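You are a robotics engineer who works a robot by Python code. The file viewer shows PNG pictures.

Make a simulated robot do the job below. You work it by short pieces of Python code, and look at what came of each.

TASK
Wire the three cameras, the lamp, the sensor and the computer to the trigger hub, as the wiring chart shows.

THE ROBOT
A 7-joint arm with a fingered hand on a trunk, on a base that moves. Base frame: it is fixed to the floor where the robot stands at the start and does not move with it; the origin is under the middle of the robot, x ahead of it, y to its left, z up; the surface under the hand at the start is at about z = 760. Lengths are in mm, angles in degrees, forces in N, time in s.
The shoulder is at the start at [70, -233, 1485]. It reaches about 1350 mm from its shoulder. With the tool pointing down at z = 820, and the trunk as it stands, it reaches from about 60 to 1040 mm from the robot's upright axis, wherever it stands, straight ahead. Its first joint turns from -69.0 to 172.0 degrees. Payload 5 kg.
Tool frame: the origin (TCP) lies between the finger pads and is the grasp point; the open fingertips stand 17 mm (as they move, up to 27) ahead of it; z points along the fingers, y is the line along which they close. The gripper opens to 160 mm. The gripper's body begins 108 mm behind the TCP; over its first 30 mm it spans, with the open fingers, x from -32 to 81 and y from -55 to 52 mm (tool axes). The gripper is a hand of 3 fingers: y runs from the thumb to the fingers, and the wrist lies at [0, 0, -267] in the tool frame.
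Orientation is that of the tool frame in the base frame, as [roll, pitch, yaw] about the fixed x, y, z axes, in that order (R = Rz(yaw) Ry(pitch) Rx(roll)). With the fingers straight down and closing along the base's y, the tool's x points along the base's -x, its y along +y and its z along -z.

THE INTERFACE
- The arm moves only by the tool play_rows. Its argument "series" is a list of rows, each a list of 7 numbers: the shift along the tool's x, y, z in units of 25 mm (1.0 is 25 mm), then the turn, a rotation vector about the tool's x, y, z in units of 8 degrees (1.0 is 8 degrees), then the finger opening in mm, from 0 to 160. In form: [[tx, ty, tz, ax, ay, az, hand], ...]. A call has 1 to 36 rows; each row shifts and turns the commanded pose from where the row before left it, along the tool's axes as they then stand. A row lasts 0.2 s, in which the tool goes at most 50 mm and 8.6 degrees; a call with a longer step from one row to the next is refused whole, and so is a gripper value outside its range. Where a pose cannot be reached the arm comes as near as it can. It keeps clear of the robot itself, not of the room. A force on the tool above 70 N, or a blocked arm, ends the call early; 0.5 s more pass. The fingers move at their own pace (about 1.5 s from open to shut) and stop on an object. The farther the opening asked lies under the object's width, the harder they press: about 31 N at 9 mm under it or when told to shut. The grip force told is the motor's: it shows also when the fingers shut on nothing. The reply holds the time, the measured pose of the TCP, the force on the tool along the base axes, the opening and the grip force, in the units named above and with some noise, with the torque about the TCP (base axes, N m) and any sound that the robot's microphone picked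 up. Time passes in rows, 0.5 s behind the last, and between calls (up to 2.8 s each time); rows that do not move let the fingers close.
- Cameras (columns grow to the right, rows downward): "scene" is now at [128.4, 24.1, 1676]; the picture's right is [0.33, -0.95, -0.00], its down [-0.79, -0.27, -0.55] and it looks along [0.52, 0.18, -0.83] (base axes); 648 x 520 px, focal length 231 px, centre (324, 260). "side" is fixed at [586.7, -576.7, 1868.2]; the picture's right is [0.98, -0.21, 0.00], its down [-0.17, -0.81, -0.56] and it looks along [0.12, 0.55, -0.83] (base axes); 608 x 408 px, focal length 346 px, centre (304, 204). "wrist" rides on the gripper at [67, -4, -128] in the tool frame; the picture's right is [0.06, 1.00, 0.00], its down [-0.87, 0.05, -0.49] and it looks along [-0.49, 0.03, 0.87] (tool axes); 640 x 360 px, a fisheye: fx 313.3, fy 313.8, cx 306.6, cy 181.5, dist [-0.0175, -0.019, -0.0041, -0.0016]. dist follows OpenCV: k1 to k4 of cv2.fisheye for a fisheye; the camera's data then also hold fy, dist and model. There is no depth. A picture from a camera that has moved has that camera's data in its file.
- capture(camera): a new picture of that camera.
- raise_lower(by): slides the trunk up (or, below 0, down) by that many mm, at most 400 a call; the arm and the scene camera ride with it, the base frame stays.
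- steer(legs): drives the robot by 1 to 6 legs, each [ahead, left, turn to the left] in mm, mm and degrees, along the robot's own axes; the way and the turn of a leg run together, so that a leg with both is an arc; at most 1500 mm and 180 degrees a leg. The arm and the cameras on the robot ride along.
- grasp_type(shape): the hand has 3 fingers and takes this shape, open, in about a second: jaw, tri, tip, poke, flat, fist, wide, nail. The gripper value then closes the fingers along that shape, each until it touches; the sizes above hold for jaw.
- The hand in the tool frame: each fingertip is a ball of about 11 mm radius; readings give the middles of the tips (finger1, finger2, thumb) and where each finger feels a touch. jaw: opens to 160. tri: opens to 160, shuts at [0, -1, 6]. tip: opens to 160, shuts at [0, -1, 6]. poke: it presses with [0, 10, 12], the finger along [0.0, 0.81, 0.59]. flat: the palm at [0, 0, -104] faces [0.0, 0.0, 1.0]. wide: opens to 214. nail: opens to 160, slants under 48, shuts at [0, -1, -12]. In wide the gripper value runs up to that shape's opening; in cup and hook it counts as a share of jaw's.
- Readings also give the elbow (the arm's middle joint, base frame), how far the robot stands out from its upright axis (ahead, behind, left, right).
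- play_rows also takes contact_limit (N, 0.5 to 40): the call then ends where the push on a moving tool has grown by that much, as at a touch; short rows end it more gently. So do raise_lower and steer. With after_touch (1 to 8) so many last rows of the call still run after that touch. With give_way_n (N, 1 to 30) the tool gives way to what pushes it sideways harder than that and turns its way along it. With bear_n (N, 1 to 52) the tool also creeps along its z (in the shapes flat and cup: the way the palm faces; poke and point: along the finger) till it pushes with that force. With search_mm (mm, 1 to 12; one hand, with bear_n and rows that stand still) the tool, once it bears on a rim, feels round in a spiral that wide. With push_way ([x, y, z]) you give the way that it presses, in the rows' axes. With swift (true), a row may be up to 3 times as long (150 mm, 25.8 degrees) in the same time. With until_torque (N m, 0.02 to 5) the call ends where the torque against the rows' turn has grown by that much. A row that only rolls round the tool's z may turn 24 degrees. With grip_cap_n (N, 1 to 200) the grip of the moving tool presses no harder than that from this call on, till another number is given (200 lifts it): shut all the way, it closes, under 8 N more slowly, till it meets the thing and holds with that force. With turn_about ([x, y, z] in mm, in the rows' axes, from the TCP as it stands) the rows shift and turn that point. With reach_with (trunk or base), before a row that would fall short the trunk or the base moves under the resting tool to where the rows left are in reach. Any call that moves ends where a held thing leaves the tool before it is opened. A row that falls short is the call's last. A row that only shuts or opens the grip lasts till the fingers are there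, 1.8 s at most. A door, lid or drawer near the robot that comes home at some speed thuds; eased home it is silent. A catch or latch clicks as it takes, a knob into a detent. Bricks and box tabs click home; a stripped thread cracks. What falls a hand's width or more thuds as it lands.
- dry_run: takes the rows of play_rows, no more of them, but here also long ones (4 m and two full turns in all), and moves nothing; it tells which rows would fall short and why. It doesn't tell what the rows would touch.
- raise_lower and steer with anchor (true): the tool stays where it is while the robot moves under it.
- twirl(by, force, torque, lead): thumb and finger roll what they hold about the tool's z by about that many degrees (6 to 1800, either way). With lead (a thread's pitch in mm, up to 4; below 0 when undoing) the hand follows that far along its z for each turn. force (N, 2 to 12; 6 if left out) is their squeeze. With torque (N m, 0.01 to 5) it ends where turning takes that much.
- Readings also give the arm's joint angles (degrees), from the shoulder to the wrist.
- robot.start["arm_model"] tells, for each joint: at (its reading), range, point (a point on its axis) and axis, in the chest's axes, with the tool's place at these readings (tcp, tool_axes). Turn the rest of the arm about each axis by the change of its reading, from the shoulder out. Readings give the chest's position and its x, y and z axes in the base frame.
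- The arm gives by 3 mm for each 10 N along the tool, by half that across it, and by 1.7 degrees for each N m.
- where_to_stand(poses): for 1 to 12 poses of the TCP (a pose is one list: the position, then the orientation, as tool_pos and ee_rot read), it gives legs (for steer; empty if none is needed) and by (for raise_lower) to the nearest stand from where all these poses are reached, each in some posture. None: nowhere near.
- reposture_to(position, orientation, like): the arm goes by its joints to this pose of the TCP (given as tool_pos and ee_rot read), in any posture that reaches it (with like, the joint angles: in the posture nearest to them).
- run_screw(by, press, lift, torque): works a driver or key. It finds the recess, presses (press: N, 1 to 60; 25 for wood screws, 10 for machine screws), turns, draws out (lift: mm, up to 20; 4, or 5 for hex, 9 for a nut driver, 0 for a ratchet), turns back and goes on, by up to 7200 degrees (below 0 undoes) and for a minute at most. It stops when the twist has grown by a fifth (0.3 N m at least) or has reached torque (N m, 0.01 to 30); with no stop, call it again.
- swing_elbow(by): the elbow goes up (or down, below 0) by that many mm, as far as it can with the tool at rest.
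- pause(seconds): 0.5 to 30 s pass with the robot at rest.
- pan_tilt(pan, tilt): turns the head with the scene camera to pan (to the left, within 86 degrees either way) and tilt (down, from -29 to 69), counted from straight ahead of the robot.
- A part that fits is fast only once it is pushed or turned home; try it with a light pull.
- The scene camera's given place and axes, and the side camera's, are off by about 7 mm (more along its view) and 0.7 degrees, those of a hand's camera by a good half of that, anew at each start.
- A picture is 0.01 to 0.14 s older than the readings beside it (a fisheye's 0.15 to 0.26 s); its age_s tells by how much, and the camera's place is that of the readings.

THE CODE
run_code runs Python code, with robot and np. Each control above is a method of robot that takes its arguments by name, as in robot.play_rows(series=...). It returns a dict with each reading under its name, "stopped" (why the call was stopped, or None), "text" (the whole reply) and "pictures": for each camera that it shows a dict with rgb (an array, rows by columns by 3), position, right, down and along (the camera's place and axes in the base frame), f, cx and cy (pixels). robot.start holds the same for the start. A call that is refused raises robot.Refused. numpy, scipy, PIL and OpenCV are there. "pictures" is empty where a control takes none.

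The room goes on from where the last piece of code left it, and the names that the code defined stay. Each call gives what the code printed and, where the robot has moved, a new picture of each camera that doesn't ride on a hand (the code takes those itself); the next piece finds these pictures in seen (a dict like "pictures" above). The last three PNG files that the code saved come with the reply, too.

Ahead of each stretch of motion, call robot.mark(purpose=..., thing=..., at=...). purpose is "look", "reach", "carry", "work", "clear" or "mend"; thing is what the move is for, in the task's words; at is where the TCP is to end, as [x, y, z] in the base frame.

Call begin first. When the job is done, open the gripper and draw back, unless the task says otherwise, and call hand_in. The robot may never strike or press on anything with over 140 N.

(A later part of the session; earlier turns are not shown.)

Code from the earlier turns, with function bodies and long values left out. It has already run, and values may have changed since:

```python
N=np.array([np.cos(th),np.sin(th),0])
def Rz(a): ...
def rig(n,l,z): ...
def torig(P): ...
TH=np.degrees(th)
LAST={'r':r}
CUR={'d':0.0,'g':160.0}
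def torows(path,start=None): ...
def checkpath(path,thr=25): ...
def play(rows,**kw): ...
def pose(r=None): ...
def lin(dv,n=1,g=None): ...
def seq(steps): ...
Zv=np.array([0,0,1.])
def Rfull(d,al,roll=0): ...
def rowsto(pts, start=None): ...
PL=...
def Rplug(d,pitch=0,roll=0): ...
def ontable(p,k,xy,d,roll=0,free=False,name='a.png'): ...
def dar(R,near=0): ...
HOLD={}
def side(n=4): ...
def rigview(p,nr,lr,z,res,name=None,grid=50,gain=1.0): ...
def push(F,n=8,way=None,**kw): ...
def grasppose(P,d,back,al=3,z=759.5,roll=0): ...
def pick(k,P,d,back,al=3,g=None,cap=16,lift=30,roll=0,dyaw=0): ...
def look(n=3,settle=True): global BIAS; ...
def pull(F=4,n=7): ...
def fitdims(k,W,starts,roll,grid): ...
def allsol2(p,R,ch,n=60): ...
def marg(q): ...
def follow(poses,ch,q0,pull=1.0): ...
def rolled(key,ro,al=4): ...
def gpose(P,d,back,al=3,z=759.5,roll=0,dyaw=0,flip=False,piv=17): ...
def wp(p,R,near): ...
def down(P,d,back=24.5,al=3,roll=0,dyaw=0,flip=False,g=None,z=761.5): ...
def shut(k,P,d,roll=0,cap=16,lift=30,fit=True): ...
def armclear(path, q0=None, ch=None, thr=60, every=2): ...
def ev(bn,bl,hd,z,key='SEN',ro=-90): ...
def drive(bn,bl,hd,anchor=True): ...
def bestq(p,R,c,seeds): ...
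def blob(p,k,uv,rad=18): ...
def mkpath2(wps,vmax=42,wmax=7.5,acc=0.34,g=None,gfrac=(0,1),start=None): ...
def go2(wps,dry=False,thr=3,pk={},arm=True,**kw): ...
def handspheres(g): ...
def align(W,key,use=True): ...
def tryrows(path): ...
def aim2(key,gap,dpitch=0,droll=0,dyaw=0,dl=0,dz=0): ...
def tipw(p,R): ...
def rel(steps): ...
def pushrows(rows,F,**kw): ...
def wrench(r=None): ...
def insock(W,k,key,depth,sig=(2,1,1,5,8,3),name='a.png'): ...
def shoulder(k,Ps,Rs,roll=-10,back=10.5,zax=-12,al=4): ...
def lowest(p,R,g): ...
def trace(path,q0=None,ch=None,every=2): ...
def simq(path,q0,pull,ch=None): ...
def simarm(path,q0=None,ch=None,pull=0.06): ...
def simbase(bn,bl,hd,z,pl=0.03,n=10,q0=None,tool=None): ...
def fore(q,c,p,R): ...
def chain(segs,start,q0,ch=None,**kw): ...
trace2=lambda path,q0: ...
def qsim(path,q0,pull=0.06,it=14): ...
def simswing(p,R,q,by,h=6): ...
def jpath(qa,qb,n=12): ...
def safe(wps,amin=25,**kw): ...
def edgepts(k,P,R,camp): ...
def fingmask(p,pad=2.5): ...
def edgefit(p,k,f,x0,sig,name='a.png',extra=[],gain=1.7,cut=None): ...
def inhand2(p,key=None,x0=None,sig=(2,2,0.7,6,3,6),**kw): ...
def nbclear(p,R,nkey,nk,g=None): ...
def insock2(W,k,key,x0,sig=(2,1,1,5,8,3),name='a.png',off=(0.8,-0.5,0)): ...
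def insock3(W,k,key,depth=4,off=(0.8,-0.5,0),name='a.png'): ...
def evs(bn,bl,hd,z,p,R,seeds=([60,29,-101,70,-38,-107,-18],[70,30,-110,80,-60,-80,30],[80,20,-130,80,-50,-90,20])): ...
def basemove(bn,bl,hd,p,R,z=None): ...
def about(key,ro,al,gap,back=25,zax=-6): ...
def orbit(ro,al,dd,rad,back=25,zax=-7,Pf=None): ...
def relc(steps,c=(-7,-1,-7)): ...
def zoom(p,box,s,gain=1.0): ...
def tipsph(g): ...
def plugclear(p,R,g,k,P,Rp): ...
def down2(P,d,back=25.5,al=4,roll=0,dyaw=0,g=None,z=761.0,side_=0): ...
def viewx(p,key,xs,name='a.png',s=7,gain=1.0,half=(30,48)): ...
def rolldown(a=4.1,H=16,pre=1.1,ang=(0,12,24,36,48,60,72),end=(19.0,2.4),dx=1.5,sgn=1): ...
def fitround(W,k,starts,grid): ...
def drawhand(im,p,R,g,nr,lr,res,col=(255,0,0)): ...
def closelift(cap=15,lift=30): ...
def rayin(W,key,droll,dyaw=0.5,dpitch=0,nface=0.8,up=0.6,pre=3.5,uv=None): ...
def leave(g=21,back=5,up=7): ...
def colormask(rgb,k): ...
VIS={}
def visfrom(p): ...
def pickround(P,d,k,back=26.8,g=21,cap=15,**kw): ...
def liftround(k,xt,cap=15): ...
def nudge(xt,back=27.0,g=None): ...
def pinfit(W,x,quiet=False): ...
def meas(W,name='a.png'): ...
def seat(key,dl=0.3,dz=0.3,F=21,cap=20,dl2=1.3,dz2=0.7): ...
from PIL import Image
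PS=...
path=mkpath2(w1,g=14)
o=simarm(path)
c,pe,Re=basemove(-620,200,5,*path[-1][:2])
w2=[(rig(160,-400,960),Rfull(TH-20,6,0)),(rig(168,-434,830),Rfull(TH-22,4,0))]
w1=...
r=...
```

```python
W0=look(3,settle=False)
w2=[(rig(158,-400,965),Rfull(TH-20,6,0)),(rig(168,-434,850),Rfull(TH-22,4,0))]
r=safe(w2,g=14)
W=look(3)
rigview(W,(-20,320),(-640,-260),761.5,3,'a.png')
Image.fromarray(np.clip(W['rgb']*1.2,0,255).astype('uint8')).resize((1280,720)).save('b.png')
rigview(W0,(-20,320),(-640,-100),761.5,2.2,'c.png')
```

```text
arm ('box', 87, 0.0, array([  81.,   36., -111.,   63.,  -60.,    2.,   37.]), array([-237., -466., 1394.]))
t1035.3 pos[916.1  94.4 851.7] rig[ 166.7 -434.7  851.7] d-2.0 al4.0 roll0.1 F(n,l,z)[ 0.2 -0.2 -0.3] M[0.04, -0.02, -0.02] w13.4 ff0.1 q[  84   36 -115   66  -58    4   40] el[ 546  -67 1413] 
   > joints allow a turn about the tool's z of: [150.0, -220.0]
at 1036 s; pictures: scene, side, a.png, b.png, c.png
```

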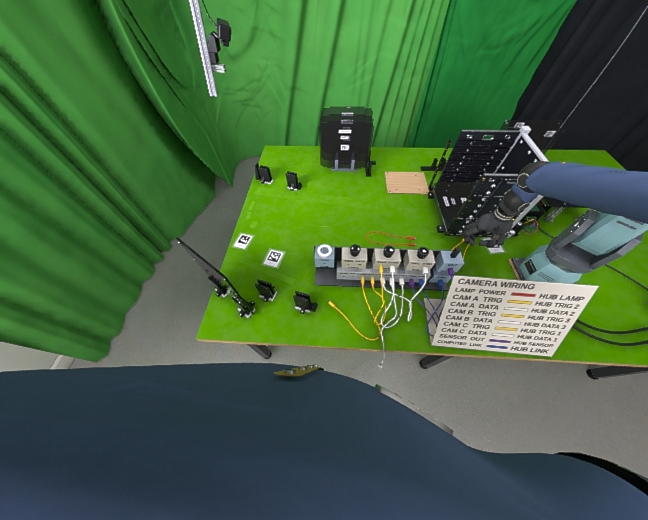

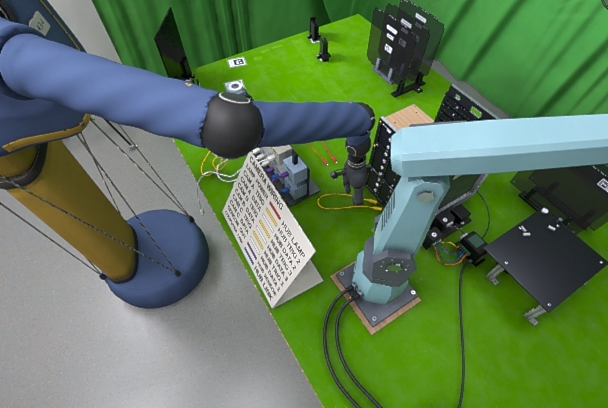

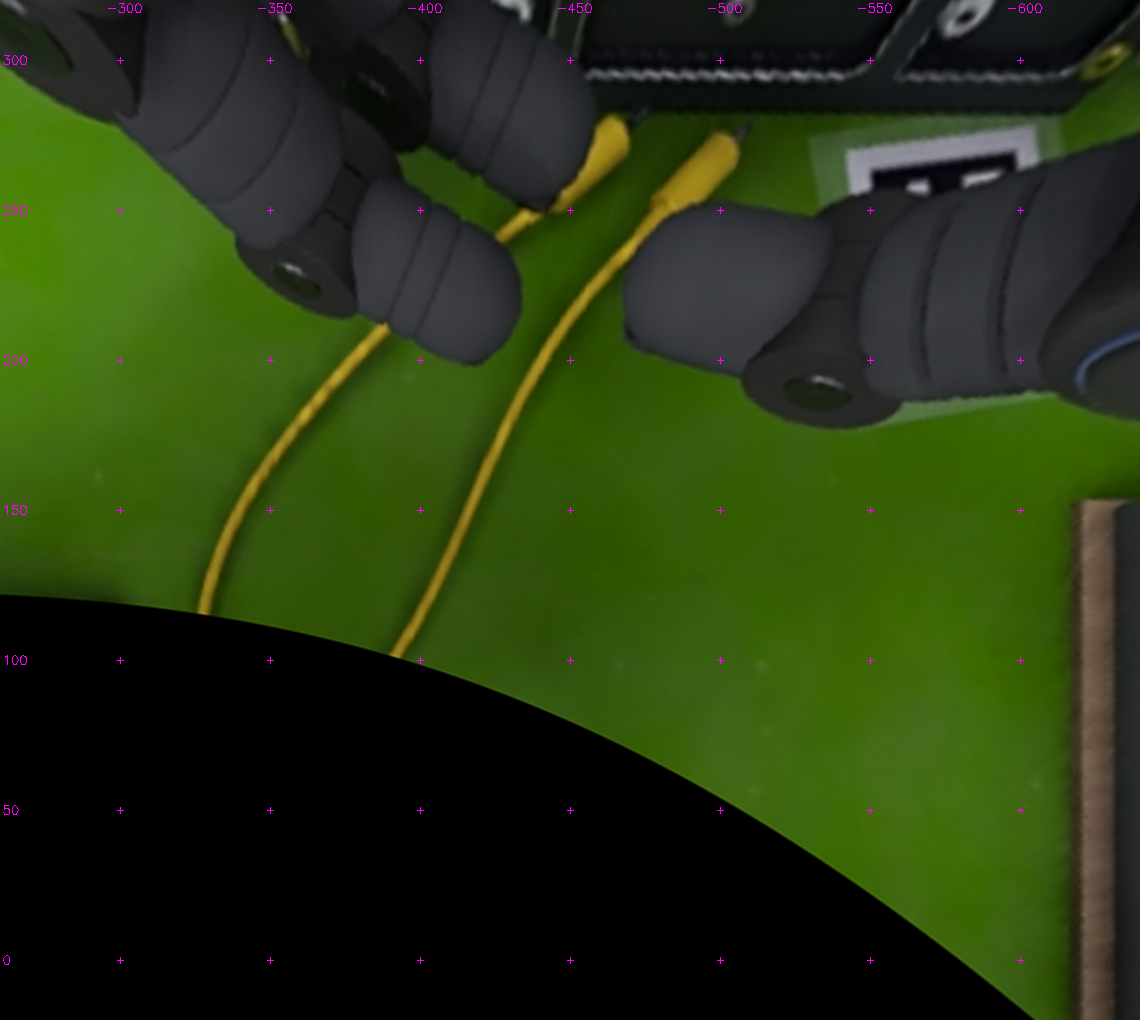

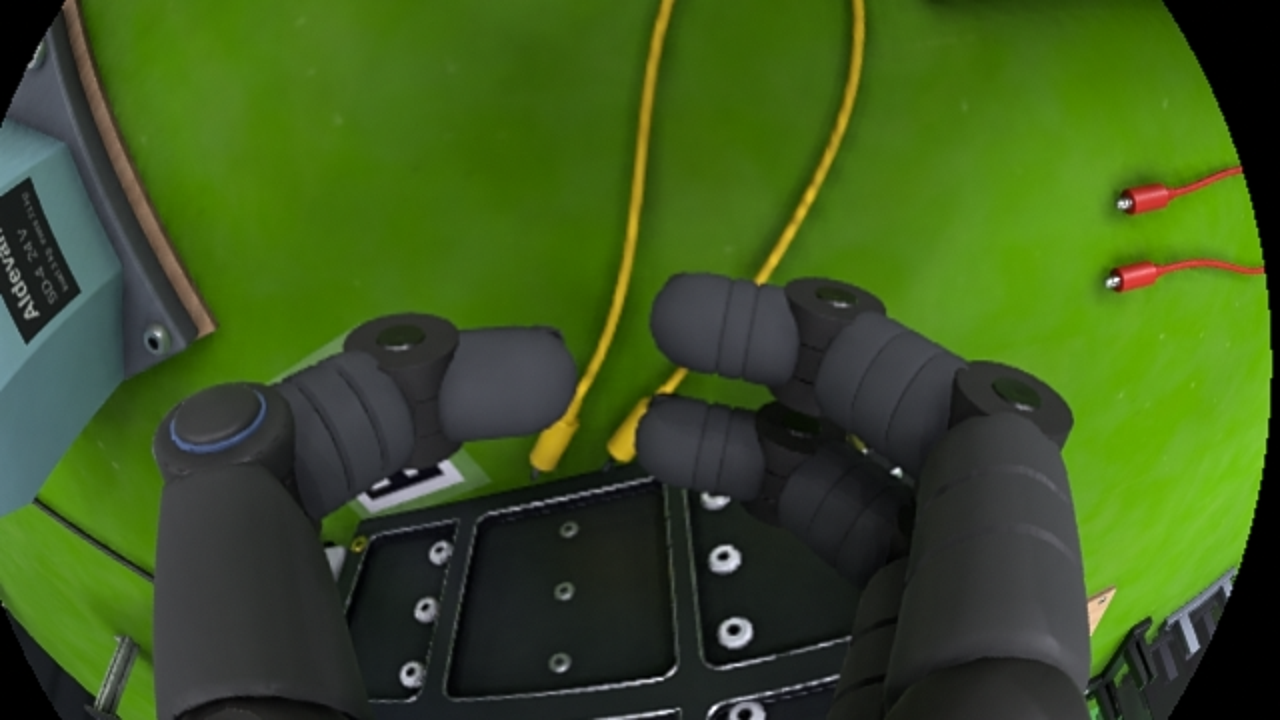

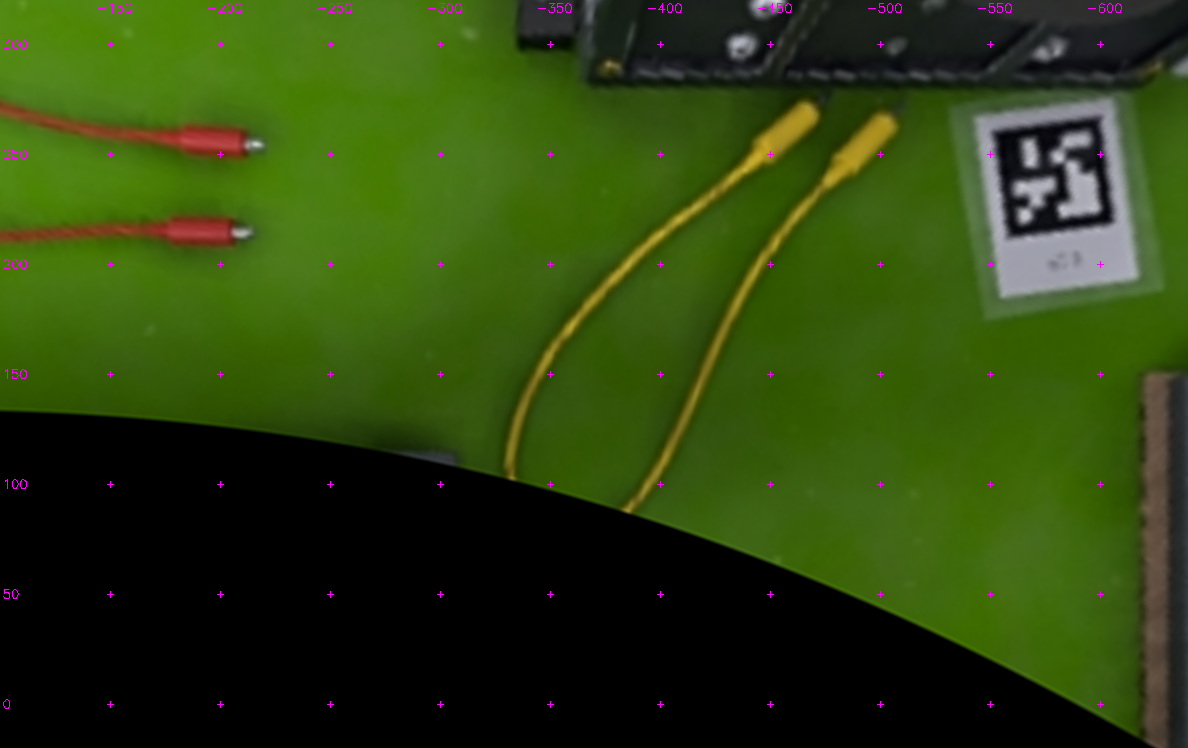

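```python
Rg=Rfull(TH-22,4,0); c=rig(155,-419.5,0); pg=c-(Rg@np.array([0,-1.0,-6]))*[1,1,0]+Zv*761
robot.mark(purpose='reach',thing='cord of the third yellow trigger cable',at=[float(v) for v in pg])
p,R=pose()
r=play(rowsto([(pg+Zv*48,Rg,15,2),(pg+Zv*13,Rg,15,2)]))
r=play(rowsto([(pg-Zv*3,Rg,15,3)]),contact_limit=2.5)
W=look(3,settle=False)
Image.fromarray(np.clip(W['rgb']*1.2,0,255).astype('uint8')).resize((1280,720)).save('b.png')
```

```text
t1036.9 pos[900.2 104.5 774. ] rig[ 155.3 -419.8  774. ] d-2.0 al3.8 roll0.1 F(n,l,z)[ 0.1 -0.4 -0.7] M[0.01, 0.04, 0.0] w14.6 ff0.0 q[  78   34 -116   62  -54    3   39] el[ 549  -51 1370] 
   > joints allow a turn about the tool's z of: [150.0, -230.0]
t1038.4 pos[899.3 106.8 760.2] rig[ 155.2 -417.4  760.2] d-2.0 al3.9 roll0.1 F(n,l,z)[-1.3  0.2  1.1] M[0.05, 0.02, -0.02] w14.8 ff0.0 q[  77   34 -116   61  -53    3   39] el[ 550  -45 1359] STOP:stopped in row 3: the force on the tool changed by as much as was asked; the commanded pose now lies on the row's line, as far along as the tool got
   > touch: [[21.2, 10.1, -1.3], -, -]
   > joints allow a turn about the tool's z of: [160.0, -230.0]
   > stopped in row 3: the force on the tool changed by as much as was asked; the commanded pose now lies on the row's line, as far along as the tool got
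at 1038 s; pictures: scene, side, b.png
```

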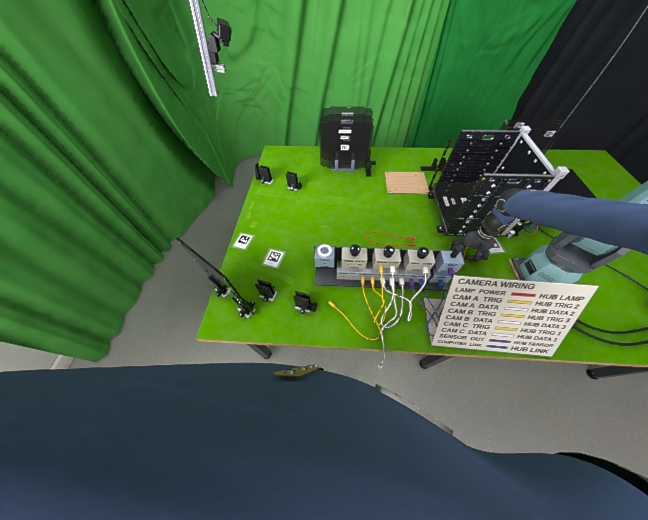

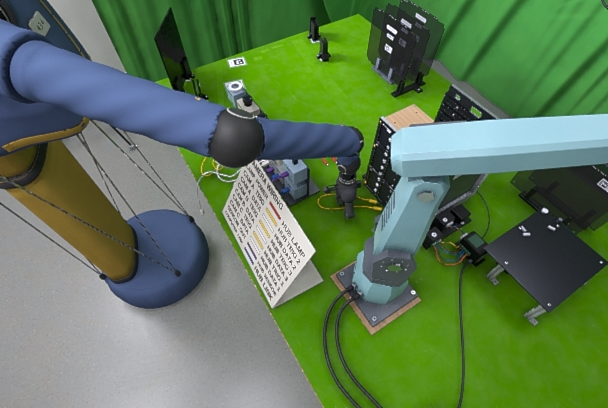

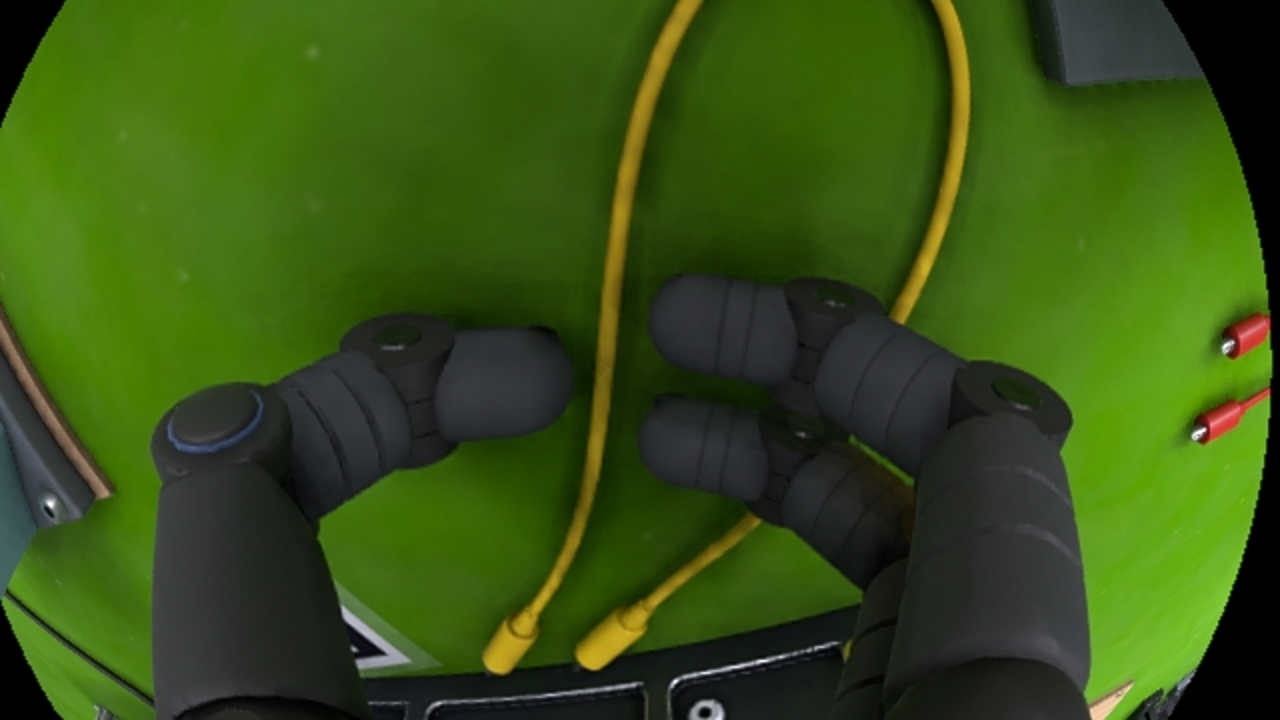

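```python
p,R=pose(); pe=rig(66,-436,768)
robot.mark(purpose='carry',thing='cord of the third yellow trigger cable',at=[float(v) for v in pe])
r=play(lin([0,0,0],1,0),bear_n=3,grip_cap_n=5)
r=play(seq([(0*Zv,1,0),(Zv*6,1,0)]))
print(r['touch'])
path=mkpath2([(pe,Rfull(TH-19,4,0))],vmax=14,acc=0.3); print(checkpath(path,60),simarm(path))
r=play(torows(path)); print(r['touch'])
W=look(3)
Image.fromarray(np.clip(W['rgb']*1.2,0,255).astype('uint8')).resize((1280,720)).save('b.png')
rigview(W,(-20,320),(-640,-260),764,3,'a.png')
```

```text
t1039.7 pos[899.9 106.2 760.3] rig[ 155.5 -418.1  760.3] d-2.0 al3.9 roll0.0 F(n,l,z)[ 0.6 -0.   4.8] M[0.03, 0.02, -0.01] w0.0 ff5.3 q[  77   33 -116   61  -53    3   39] el[ 548  -46 1358] 
   > touch: [[17.8, 3.5, -1.0], -, -]
   > joints allow a turn about the tool's z of: [160.0, -230.0]
t1041.0 pos[899.9 105.7 763.7] rig[ 155.4 -418.5  763.7] d-2.0 al3.9 roll0.0 F(n,l,z)[-0.3  0.7 -0.1] M[0.0, -0.02, -0.02] w0.0 ff4.7 q[  77   34 -116   61  -53    3   39] el[ 548  -46 1363] 
   > joints allow a turn about the tool's z of: [150.0, -230.0]
Traceback (most recent call last):
  File "code354", line 5, in <module>
    print(r['touch'])
          ~^^^^^^^^^
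KeyError: 'touch'
at 1041 s; pictures: scene, side
```

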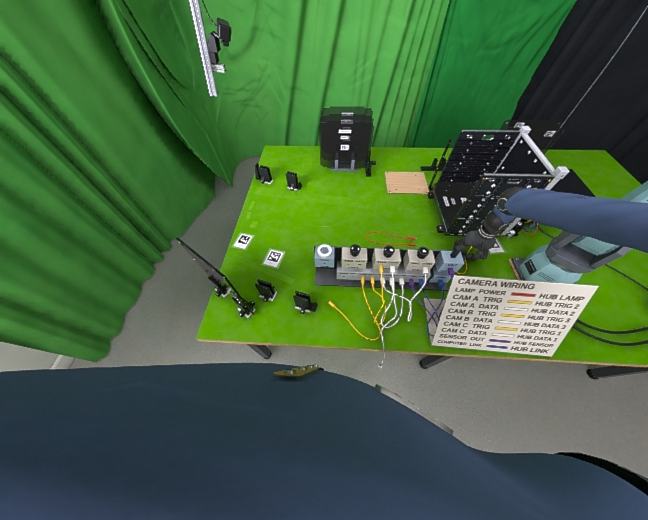

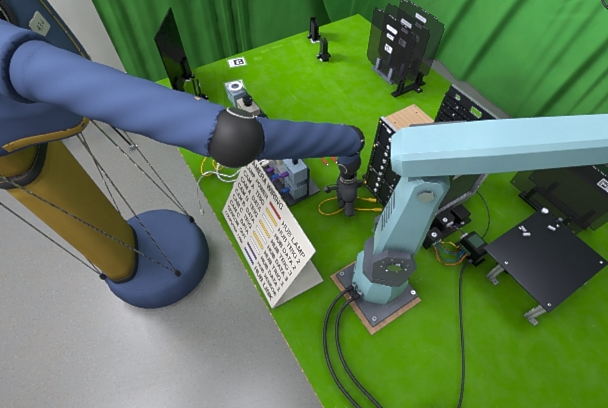

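```python
W=look(3,settle=False)
Image.fromarray(np.clip(W['rgb']*1.3,0,255).astype('uint8')).resize((1280,720)).save('b.png')
Image.fromarray(np.clip(W['rgb']*1.5,0,255).astype('uint8')[100:280,220:400]).resize((900,900),Image.BICUBIC).save('a.png'); print(LAST['r']['fingertips'])
```

```text
[[15.0, 5.1, -11.2], [-15.3, 5.4, -10.8], [-0.3, -9.1, -12.7]]
at 1041 s; pictures: b.png, a.png
```

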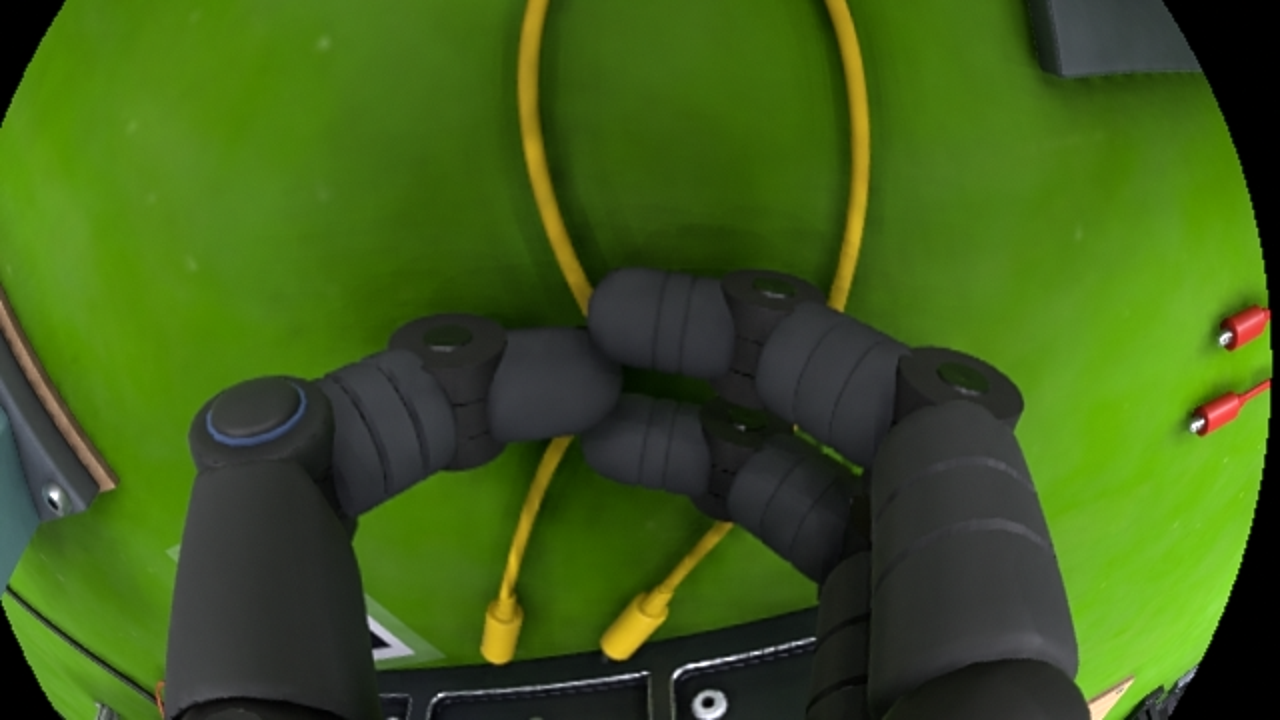

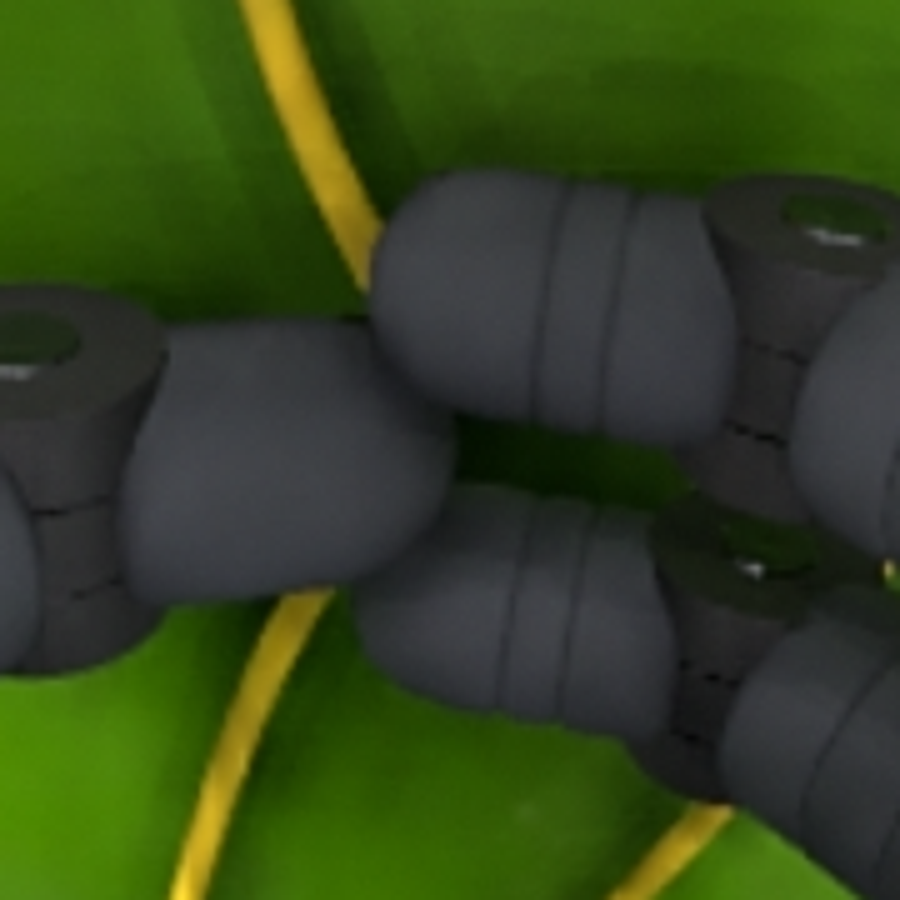

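```python
pe=rig(66,-436,764.5)
path=mkpath2([(pe,Rfull(TH-21,4,0))],vmax=14,acc=0.3); print(checkpath(path,60),simarm(path))
r=play(torows(path)); print(r.get('touch'))
W=look(3)
Image.fromarray(np.clip(W['rgb']*1.2,0,255).astype('uint8')).resize((1280,720)).save('b.png')
rigview(W,(-20,320),(-640,-260),764,3,'a.png')
```

```text
{'block': (45, 8)} ('chart', 59, 0.0, array([  72.,   44., -106.,   73.,  -56.,   -7.,   35.]), array([-313., -510., 1342.]))
t1043.2 pos[822.3  60.3 763.7] rig[  66.9 -434.6  763.7] d-1.1 al4.0 roll-0.1 F(n,l,z)[ 0.3 -0.1 -0.2] M[0.03, 0.02, 0.01] w0.0 ff5.1 q[  78   43 -117   76  -51   -3   40] el[ 503 -126 1377] 
   > joints allow a turn about the tool's z of: [150.0, -220.0]
None
at 1044 s; pictures: scene, side, b.png, a.png
```

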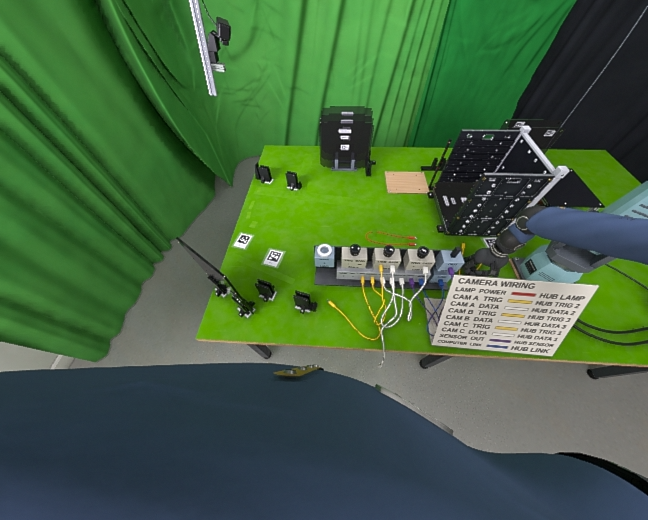

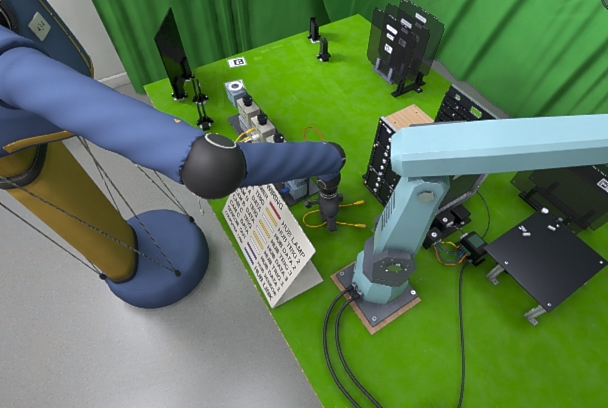

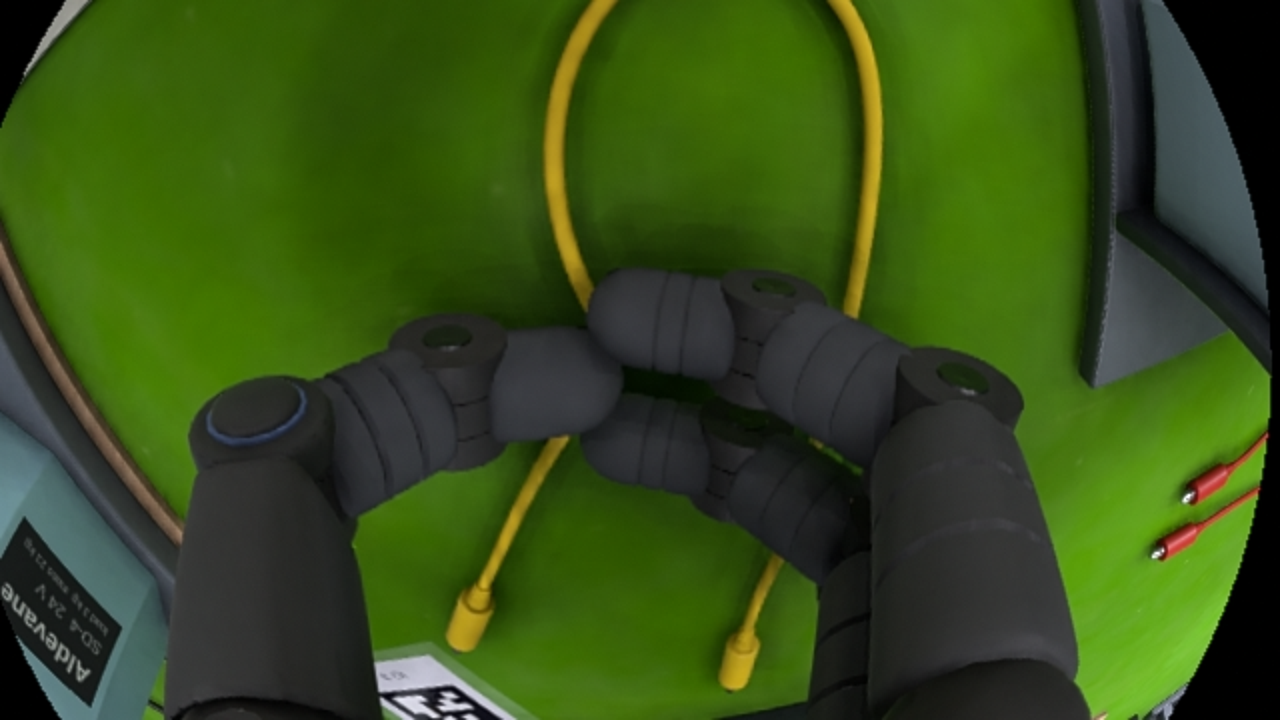

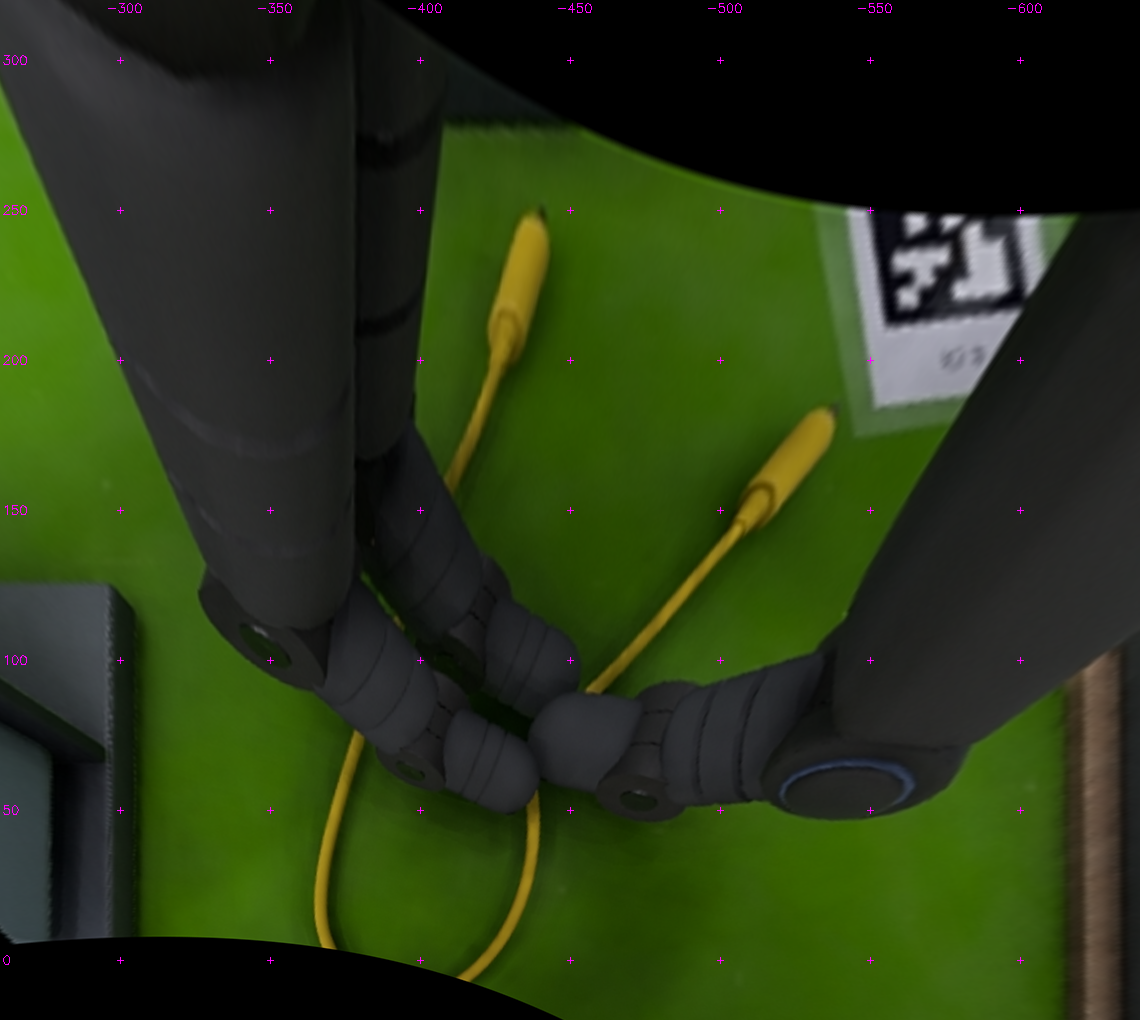

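```python
P2=rig(176.5,-531,765.5); d2=TH-42
pg,Rg=gpose(P2,d2,27.5,3,761)
robot.mark(purpose='reach',thing='plug of the third yellow trigger cable',at=[float(v) for v in pg])
p,R=pose()
r=play(rowsto([(p-Zv*1.5,R,14,1)]))
r=safe([(p+Zv*22+N*10,Rfull(TH-23,4,0)),(pg+Zv*32,Rg)],g=21,vmax=30)
W=look(3); VIS['m']=None
P2,d2=ontable(W,'yellow',(P2-Rplug(d2)[:,0]*14)[:2],d2,name='a.png'); print(torig(P2),d2)
Image.fromarray(np.clip(W['rgb']*1.2,0,255).astype('uint8')).resize((1280,720)).save('b.png')
```

```text
t1044.5 pos[821.8  58.8 762.9] rig[  65.9 -435.9  762.9] d-1.0 al4.1 roll-0.1 F(n,l,z)[0.4 0.3 0.2] M[-0.02, 0.0, -0.01] w5.3 ff0.1 q[  78   43 -117   75  -51   -3   40] el[ 504 -125 1377] 
   > joints allow a turn about the tool's z of: [150.0, -220.0]
arm ('chart', 74, 0.0, array([  75.,   35., -106.,   48.,  -61.,    4.,   44.]), array([-237., -450., 1341.]))
t1046.5 pos[933.8  17.6 794.8] rig[ 157.1 -513.   794.8] d-21.9 al3.0 roll-0.3 F(n,l,z)[ 0.3 -0.5  0. ] M[0.0, -0.01, 0.01] w20.2 ff0.2 q[  77   35 -112   52  -58    6   48] el[ 542  -55 1363] 
   > joints allow a turn about the tool's z of: [140.0, -240.0]
yellow mid [937.   13.5 -28.1] front [949.2   7.  765.5] rms 0.109
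[ 167.89267611 -528.19803832  765.5       ] -28.061062214965563
at 1047 s; pictures: scene, side, a.png, b.png
```

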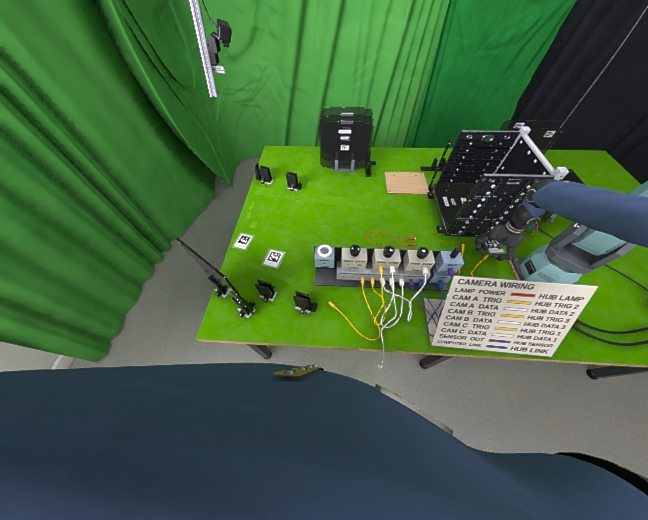

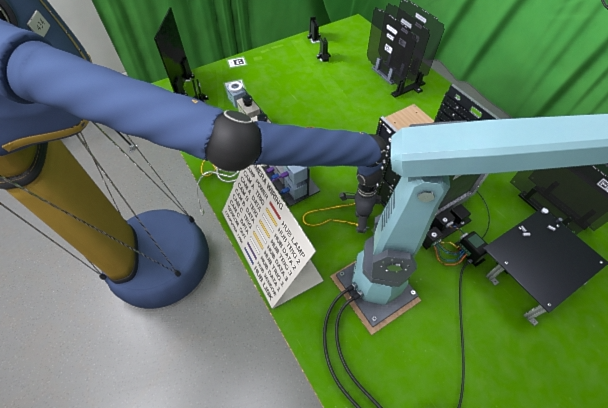

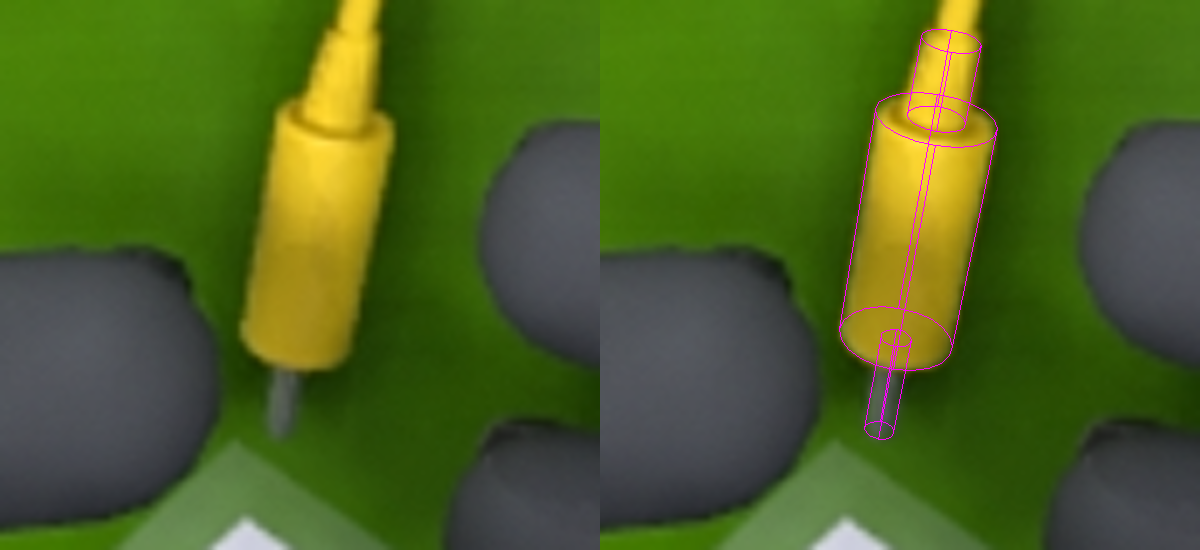

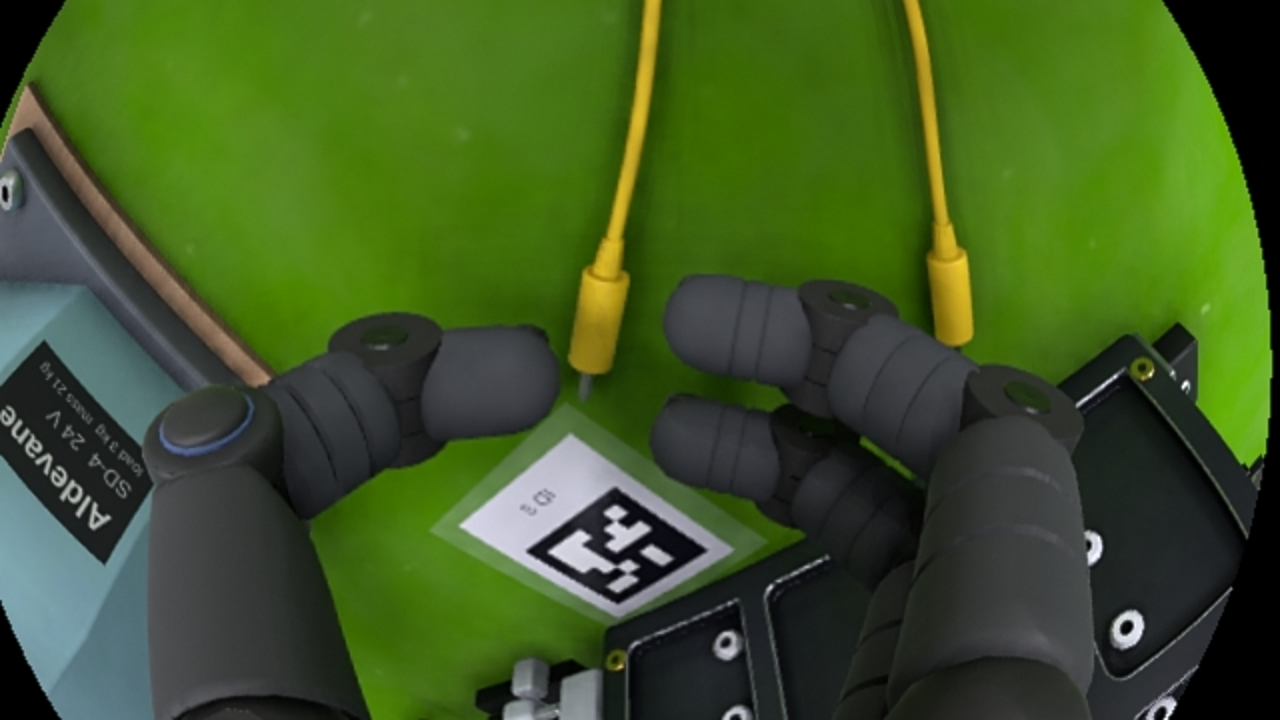

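```python
def pick2(P,d,k,back=28.3,al=2.5,g=21,roll=0,dyaw=0):
    pg,Rg=gpose(P,d,back,al,761,roll,dyaw)
    r=play(rowsto([(pg+Zv*14,Rg,g,2)])); r=play(rowsto([(pg-Zv*3,Rg,g,3)]),contact_limit=2.5)
    Wp=look(3,settle=False); t,R=Wp['tool']; VIS['m']=None
    Pp,dp=ontable(Wp,k,(P-Rplug(d)[:,0]*PL[k]['L']/2)[:2],d,name='c.png'); xt=R.T@(Pp-t); print('in tool',xt.round(1),round(dp-CUR['d'],1),t[2].round(1),r.get('touch')); return xt
xt=pick2(P2,d2,'yellow')
```

```text
t1047.8 pos[924.1  21.  774.6] rig[ 149.1 -506.4  774.6] d-28.6 al2.3 roll0.1 F(n,l,z)[-0.1 -1.  -0.3] M[-0.05, 0.05, -0.01] w20.2 ff0.0 q[  75   34 -110   50  -58    6   54] el[ 541  -52 1346] 
   > joints allow a turn about the tool's z of: [140.0, -240.0]
t1049.3 pos[927.   21.2 758.9] rig[ 151.9 -507.2  758.9] d-28.1 al2.6 roll-0.1 F(n,l,z)[-0.2  0.1  0.2] M[-0.02, -0.01, 0.04] w20.3 ff0.1 q[  74   33 -110   47  -57    6   52] el[ 543  -39 1337] STOP:stopped in row 3: the force on the tool changed by as much as was asked; the commanded pose now lies on the row's line, as far along as the tool got
   > joints allow a turn about the tool's z of: [140.0, -240.0]
   > stopped in row 3: the force on the tool changed by as much as was asked; the commanded pose now lies on the row's line, as far along as the tool got
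yellow mid [937.2  13.4 -28.4] front [949.4   6.8 765.5] rms 0.121
in tool [-25.5  -2.9  -4.5] -0.3 759.8 None
at 1049 s; pictures: scene, side, c.png
```

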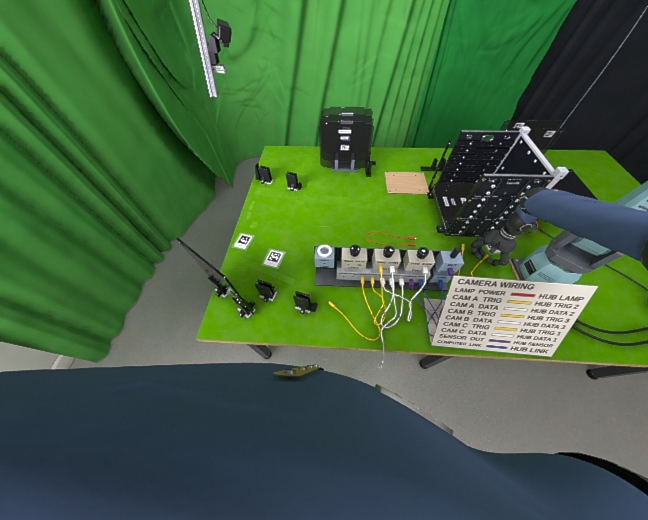

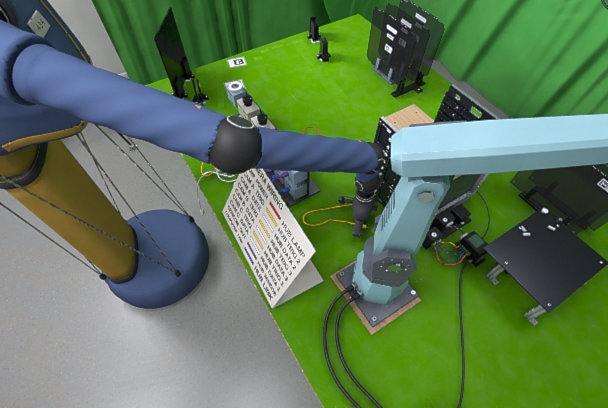

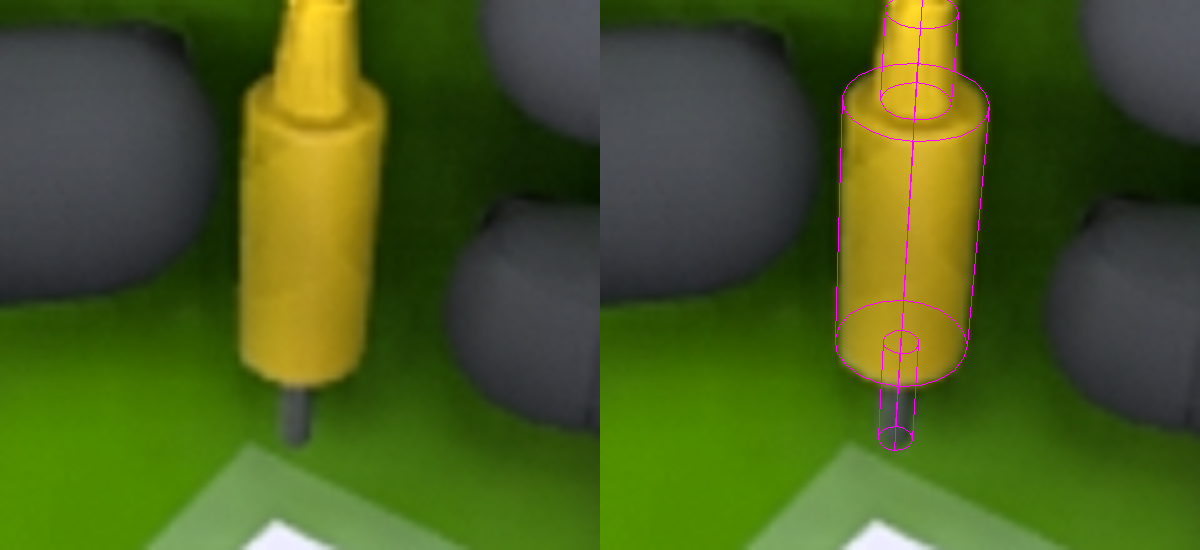

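```python
xt2=nudge(xt,28.0)
robot.mark(purpose='carry',thing='third yellow trigger cable to hub TRIG 1',at=[float(v) for v in rig(-30,100,805)])
r=closelift(cap=13,lift=30); HOLD.update(k='yellow',x=np.array([-28,-1.4,-3.5,0,3.5,0]))
W=look(4); meas(W); print(HOLD['x'].round(1))
```

```text
t1049.9 pos[924.5  20.7 761.7] rig[ 149.4 -506.8  761.7] d-28.0 al2.7 roll-0.1 F(n,l,z)[0.2 0.3 0.2] M[0.0, 0.01, -0.01] w20.3 ff0.1 q[  74   34 -110   48  -57    6   53] el[ 541  -45 1338] 
   > touch: [[20.2, 13.6, -1.0], -, -]
   > joints allow a turn about the tool's z of: [140.0, -240.0]
t1051.5 pos[923.9  20.  759.4] rig[ 148.6 -507.3  759.4] d-28.0 al2.6 roll0.0 F(n,l,z)[0.9 0.  3. ] M[0.02, 0.01, -0.01] w4.4 ff5.0 q[  74   34 -110   48  -57    6   53] el[ 542  -44 1337] 
   > touch: [[14.6, 5.4, -4.5], [-16.0, 6.2, -9.5], [-2.3, -7.6, -10.0]]
   > joints allow a turn about the tool's z of: [140.0, -240.0]
t1052.8 pos[923.7  20.1 790. ] rig[ 148.4 -507.1  790. ] d-28.0 al2.6 roll-0.1 F(n,l,z)[-1.  -0.2 -0.5] M[0.03, 0.03, 0.03] w1.2 ff9.7 q[  76   36 -109   52  -59    4   54] el[ 537  -61 1357] 
   > touch: [[9.9, 0.1, -7.4], [-18.0, 5.5, -5.0], [-2.6, -7.3, -6.0]]
   > joints allow a turn about the tool's z of: [140.0, -240.0]
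[[15.1, 5.9, -11.3], [-15.0, 13.2, -11.2], [-0.1, -14.9, -13.0]]
in hand [-28.    0.4  -3.3   6.    3.1   0. ] rms 0.08
pin fit [-27.9  -0.2  -3.3   4.8   3.6   0. ] width px 6.1
8.9 0.9 [[8.3, 0.3, -8.0], [-18.2, 4.9, -5.0], [-1.5, -6.9, -6.8]]
[-27.9  -0.2  -3.3   4.8   3.6   0. ]
at 1053 s; pictures: scene, side, a.png
```

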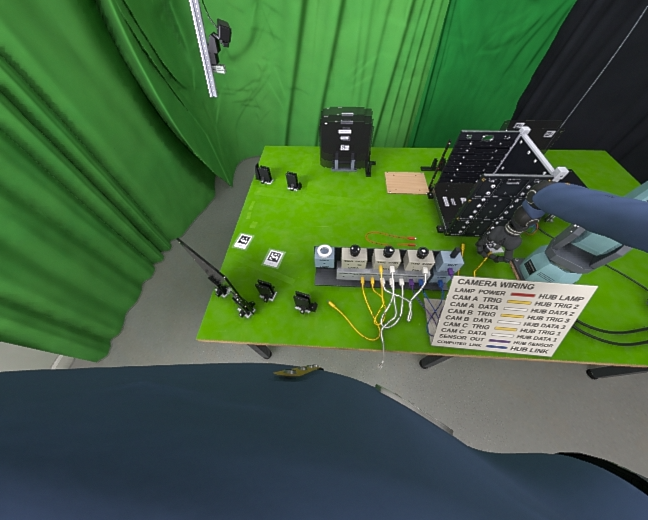

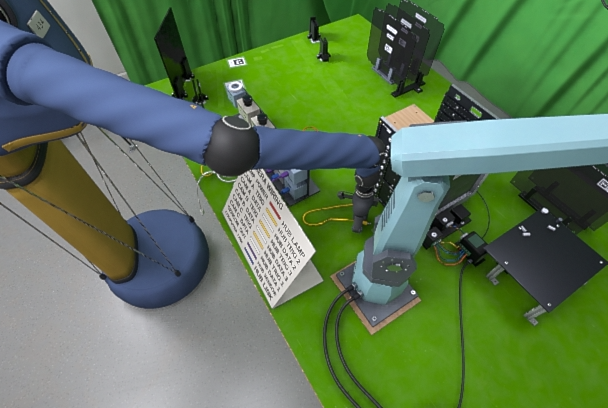

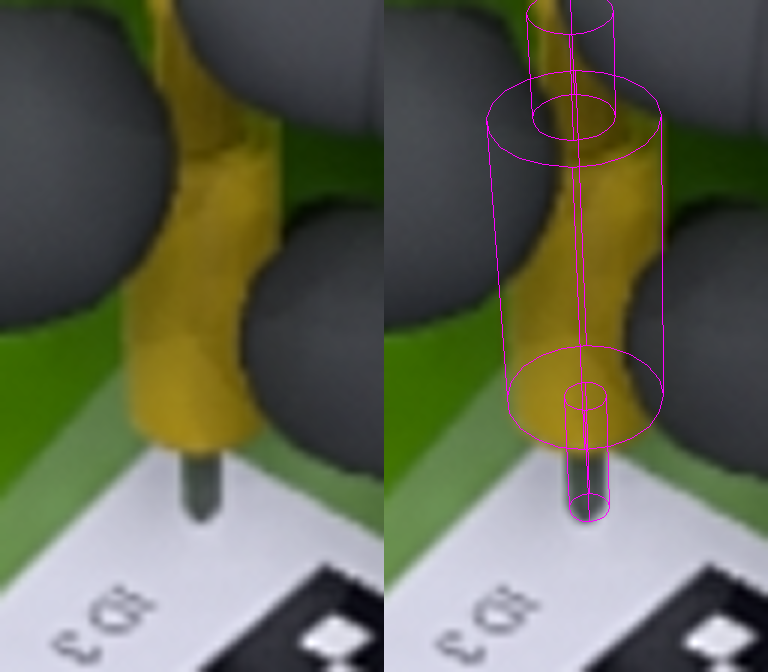

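```python
w1=[(rig(140,-470,900),Rfull(TH-42,5,0)),(rig(150,-400,1100),Rfull(TH-32,18,0)),(rig(170,-330,1290),Rfull(TH-22,38,0)),(rig(160,-240,1470),Rfull(TH-10,52,0))]
path=mkpath2(w1,vmax=30,acc=0.15); o=simarm(path); print(len(path),checkpath(path,60),o, tryrows(path))
c,pe,Re=basemove(-765,665,-4.1,*path[-1][:2]); print(torig(pe),dar(Re))
pa,Ra=aim2('hT1',30,droll=-15,dz=10)
w2=[(rig(-130,200,1380),Rfull(TH-12,42,0)),(rig(-135,235,1215),Rfull(TH-5,25,0)),(rig(-105,170,1020),Rfull(TH,12,-5)),(pa,Ra)]
chain([w2],(pe,Re),o[3],c,vmax=30,acc=0.15)
```

```text
31 {} ('box', 98, 0.0, array([120.,  49., -99., 118., -70., -23.,  62.]), array([-378., -530., 1673.])) every row is in reach
[ -63.06596267  118.2015911  1470.        ] (np.float64(1.1313140832410227), np.float64(52.00000000000001), np.float64(0.0))
31 {} ('lens', 93, 0.0, array([  79.,   26., -112.,   77.,  -65.,  -19.,   33.]), array([-420.,   18., 1372.]))
at 1053 s; pictures: scene, side
```

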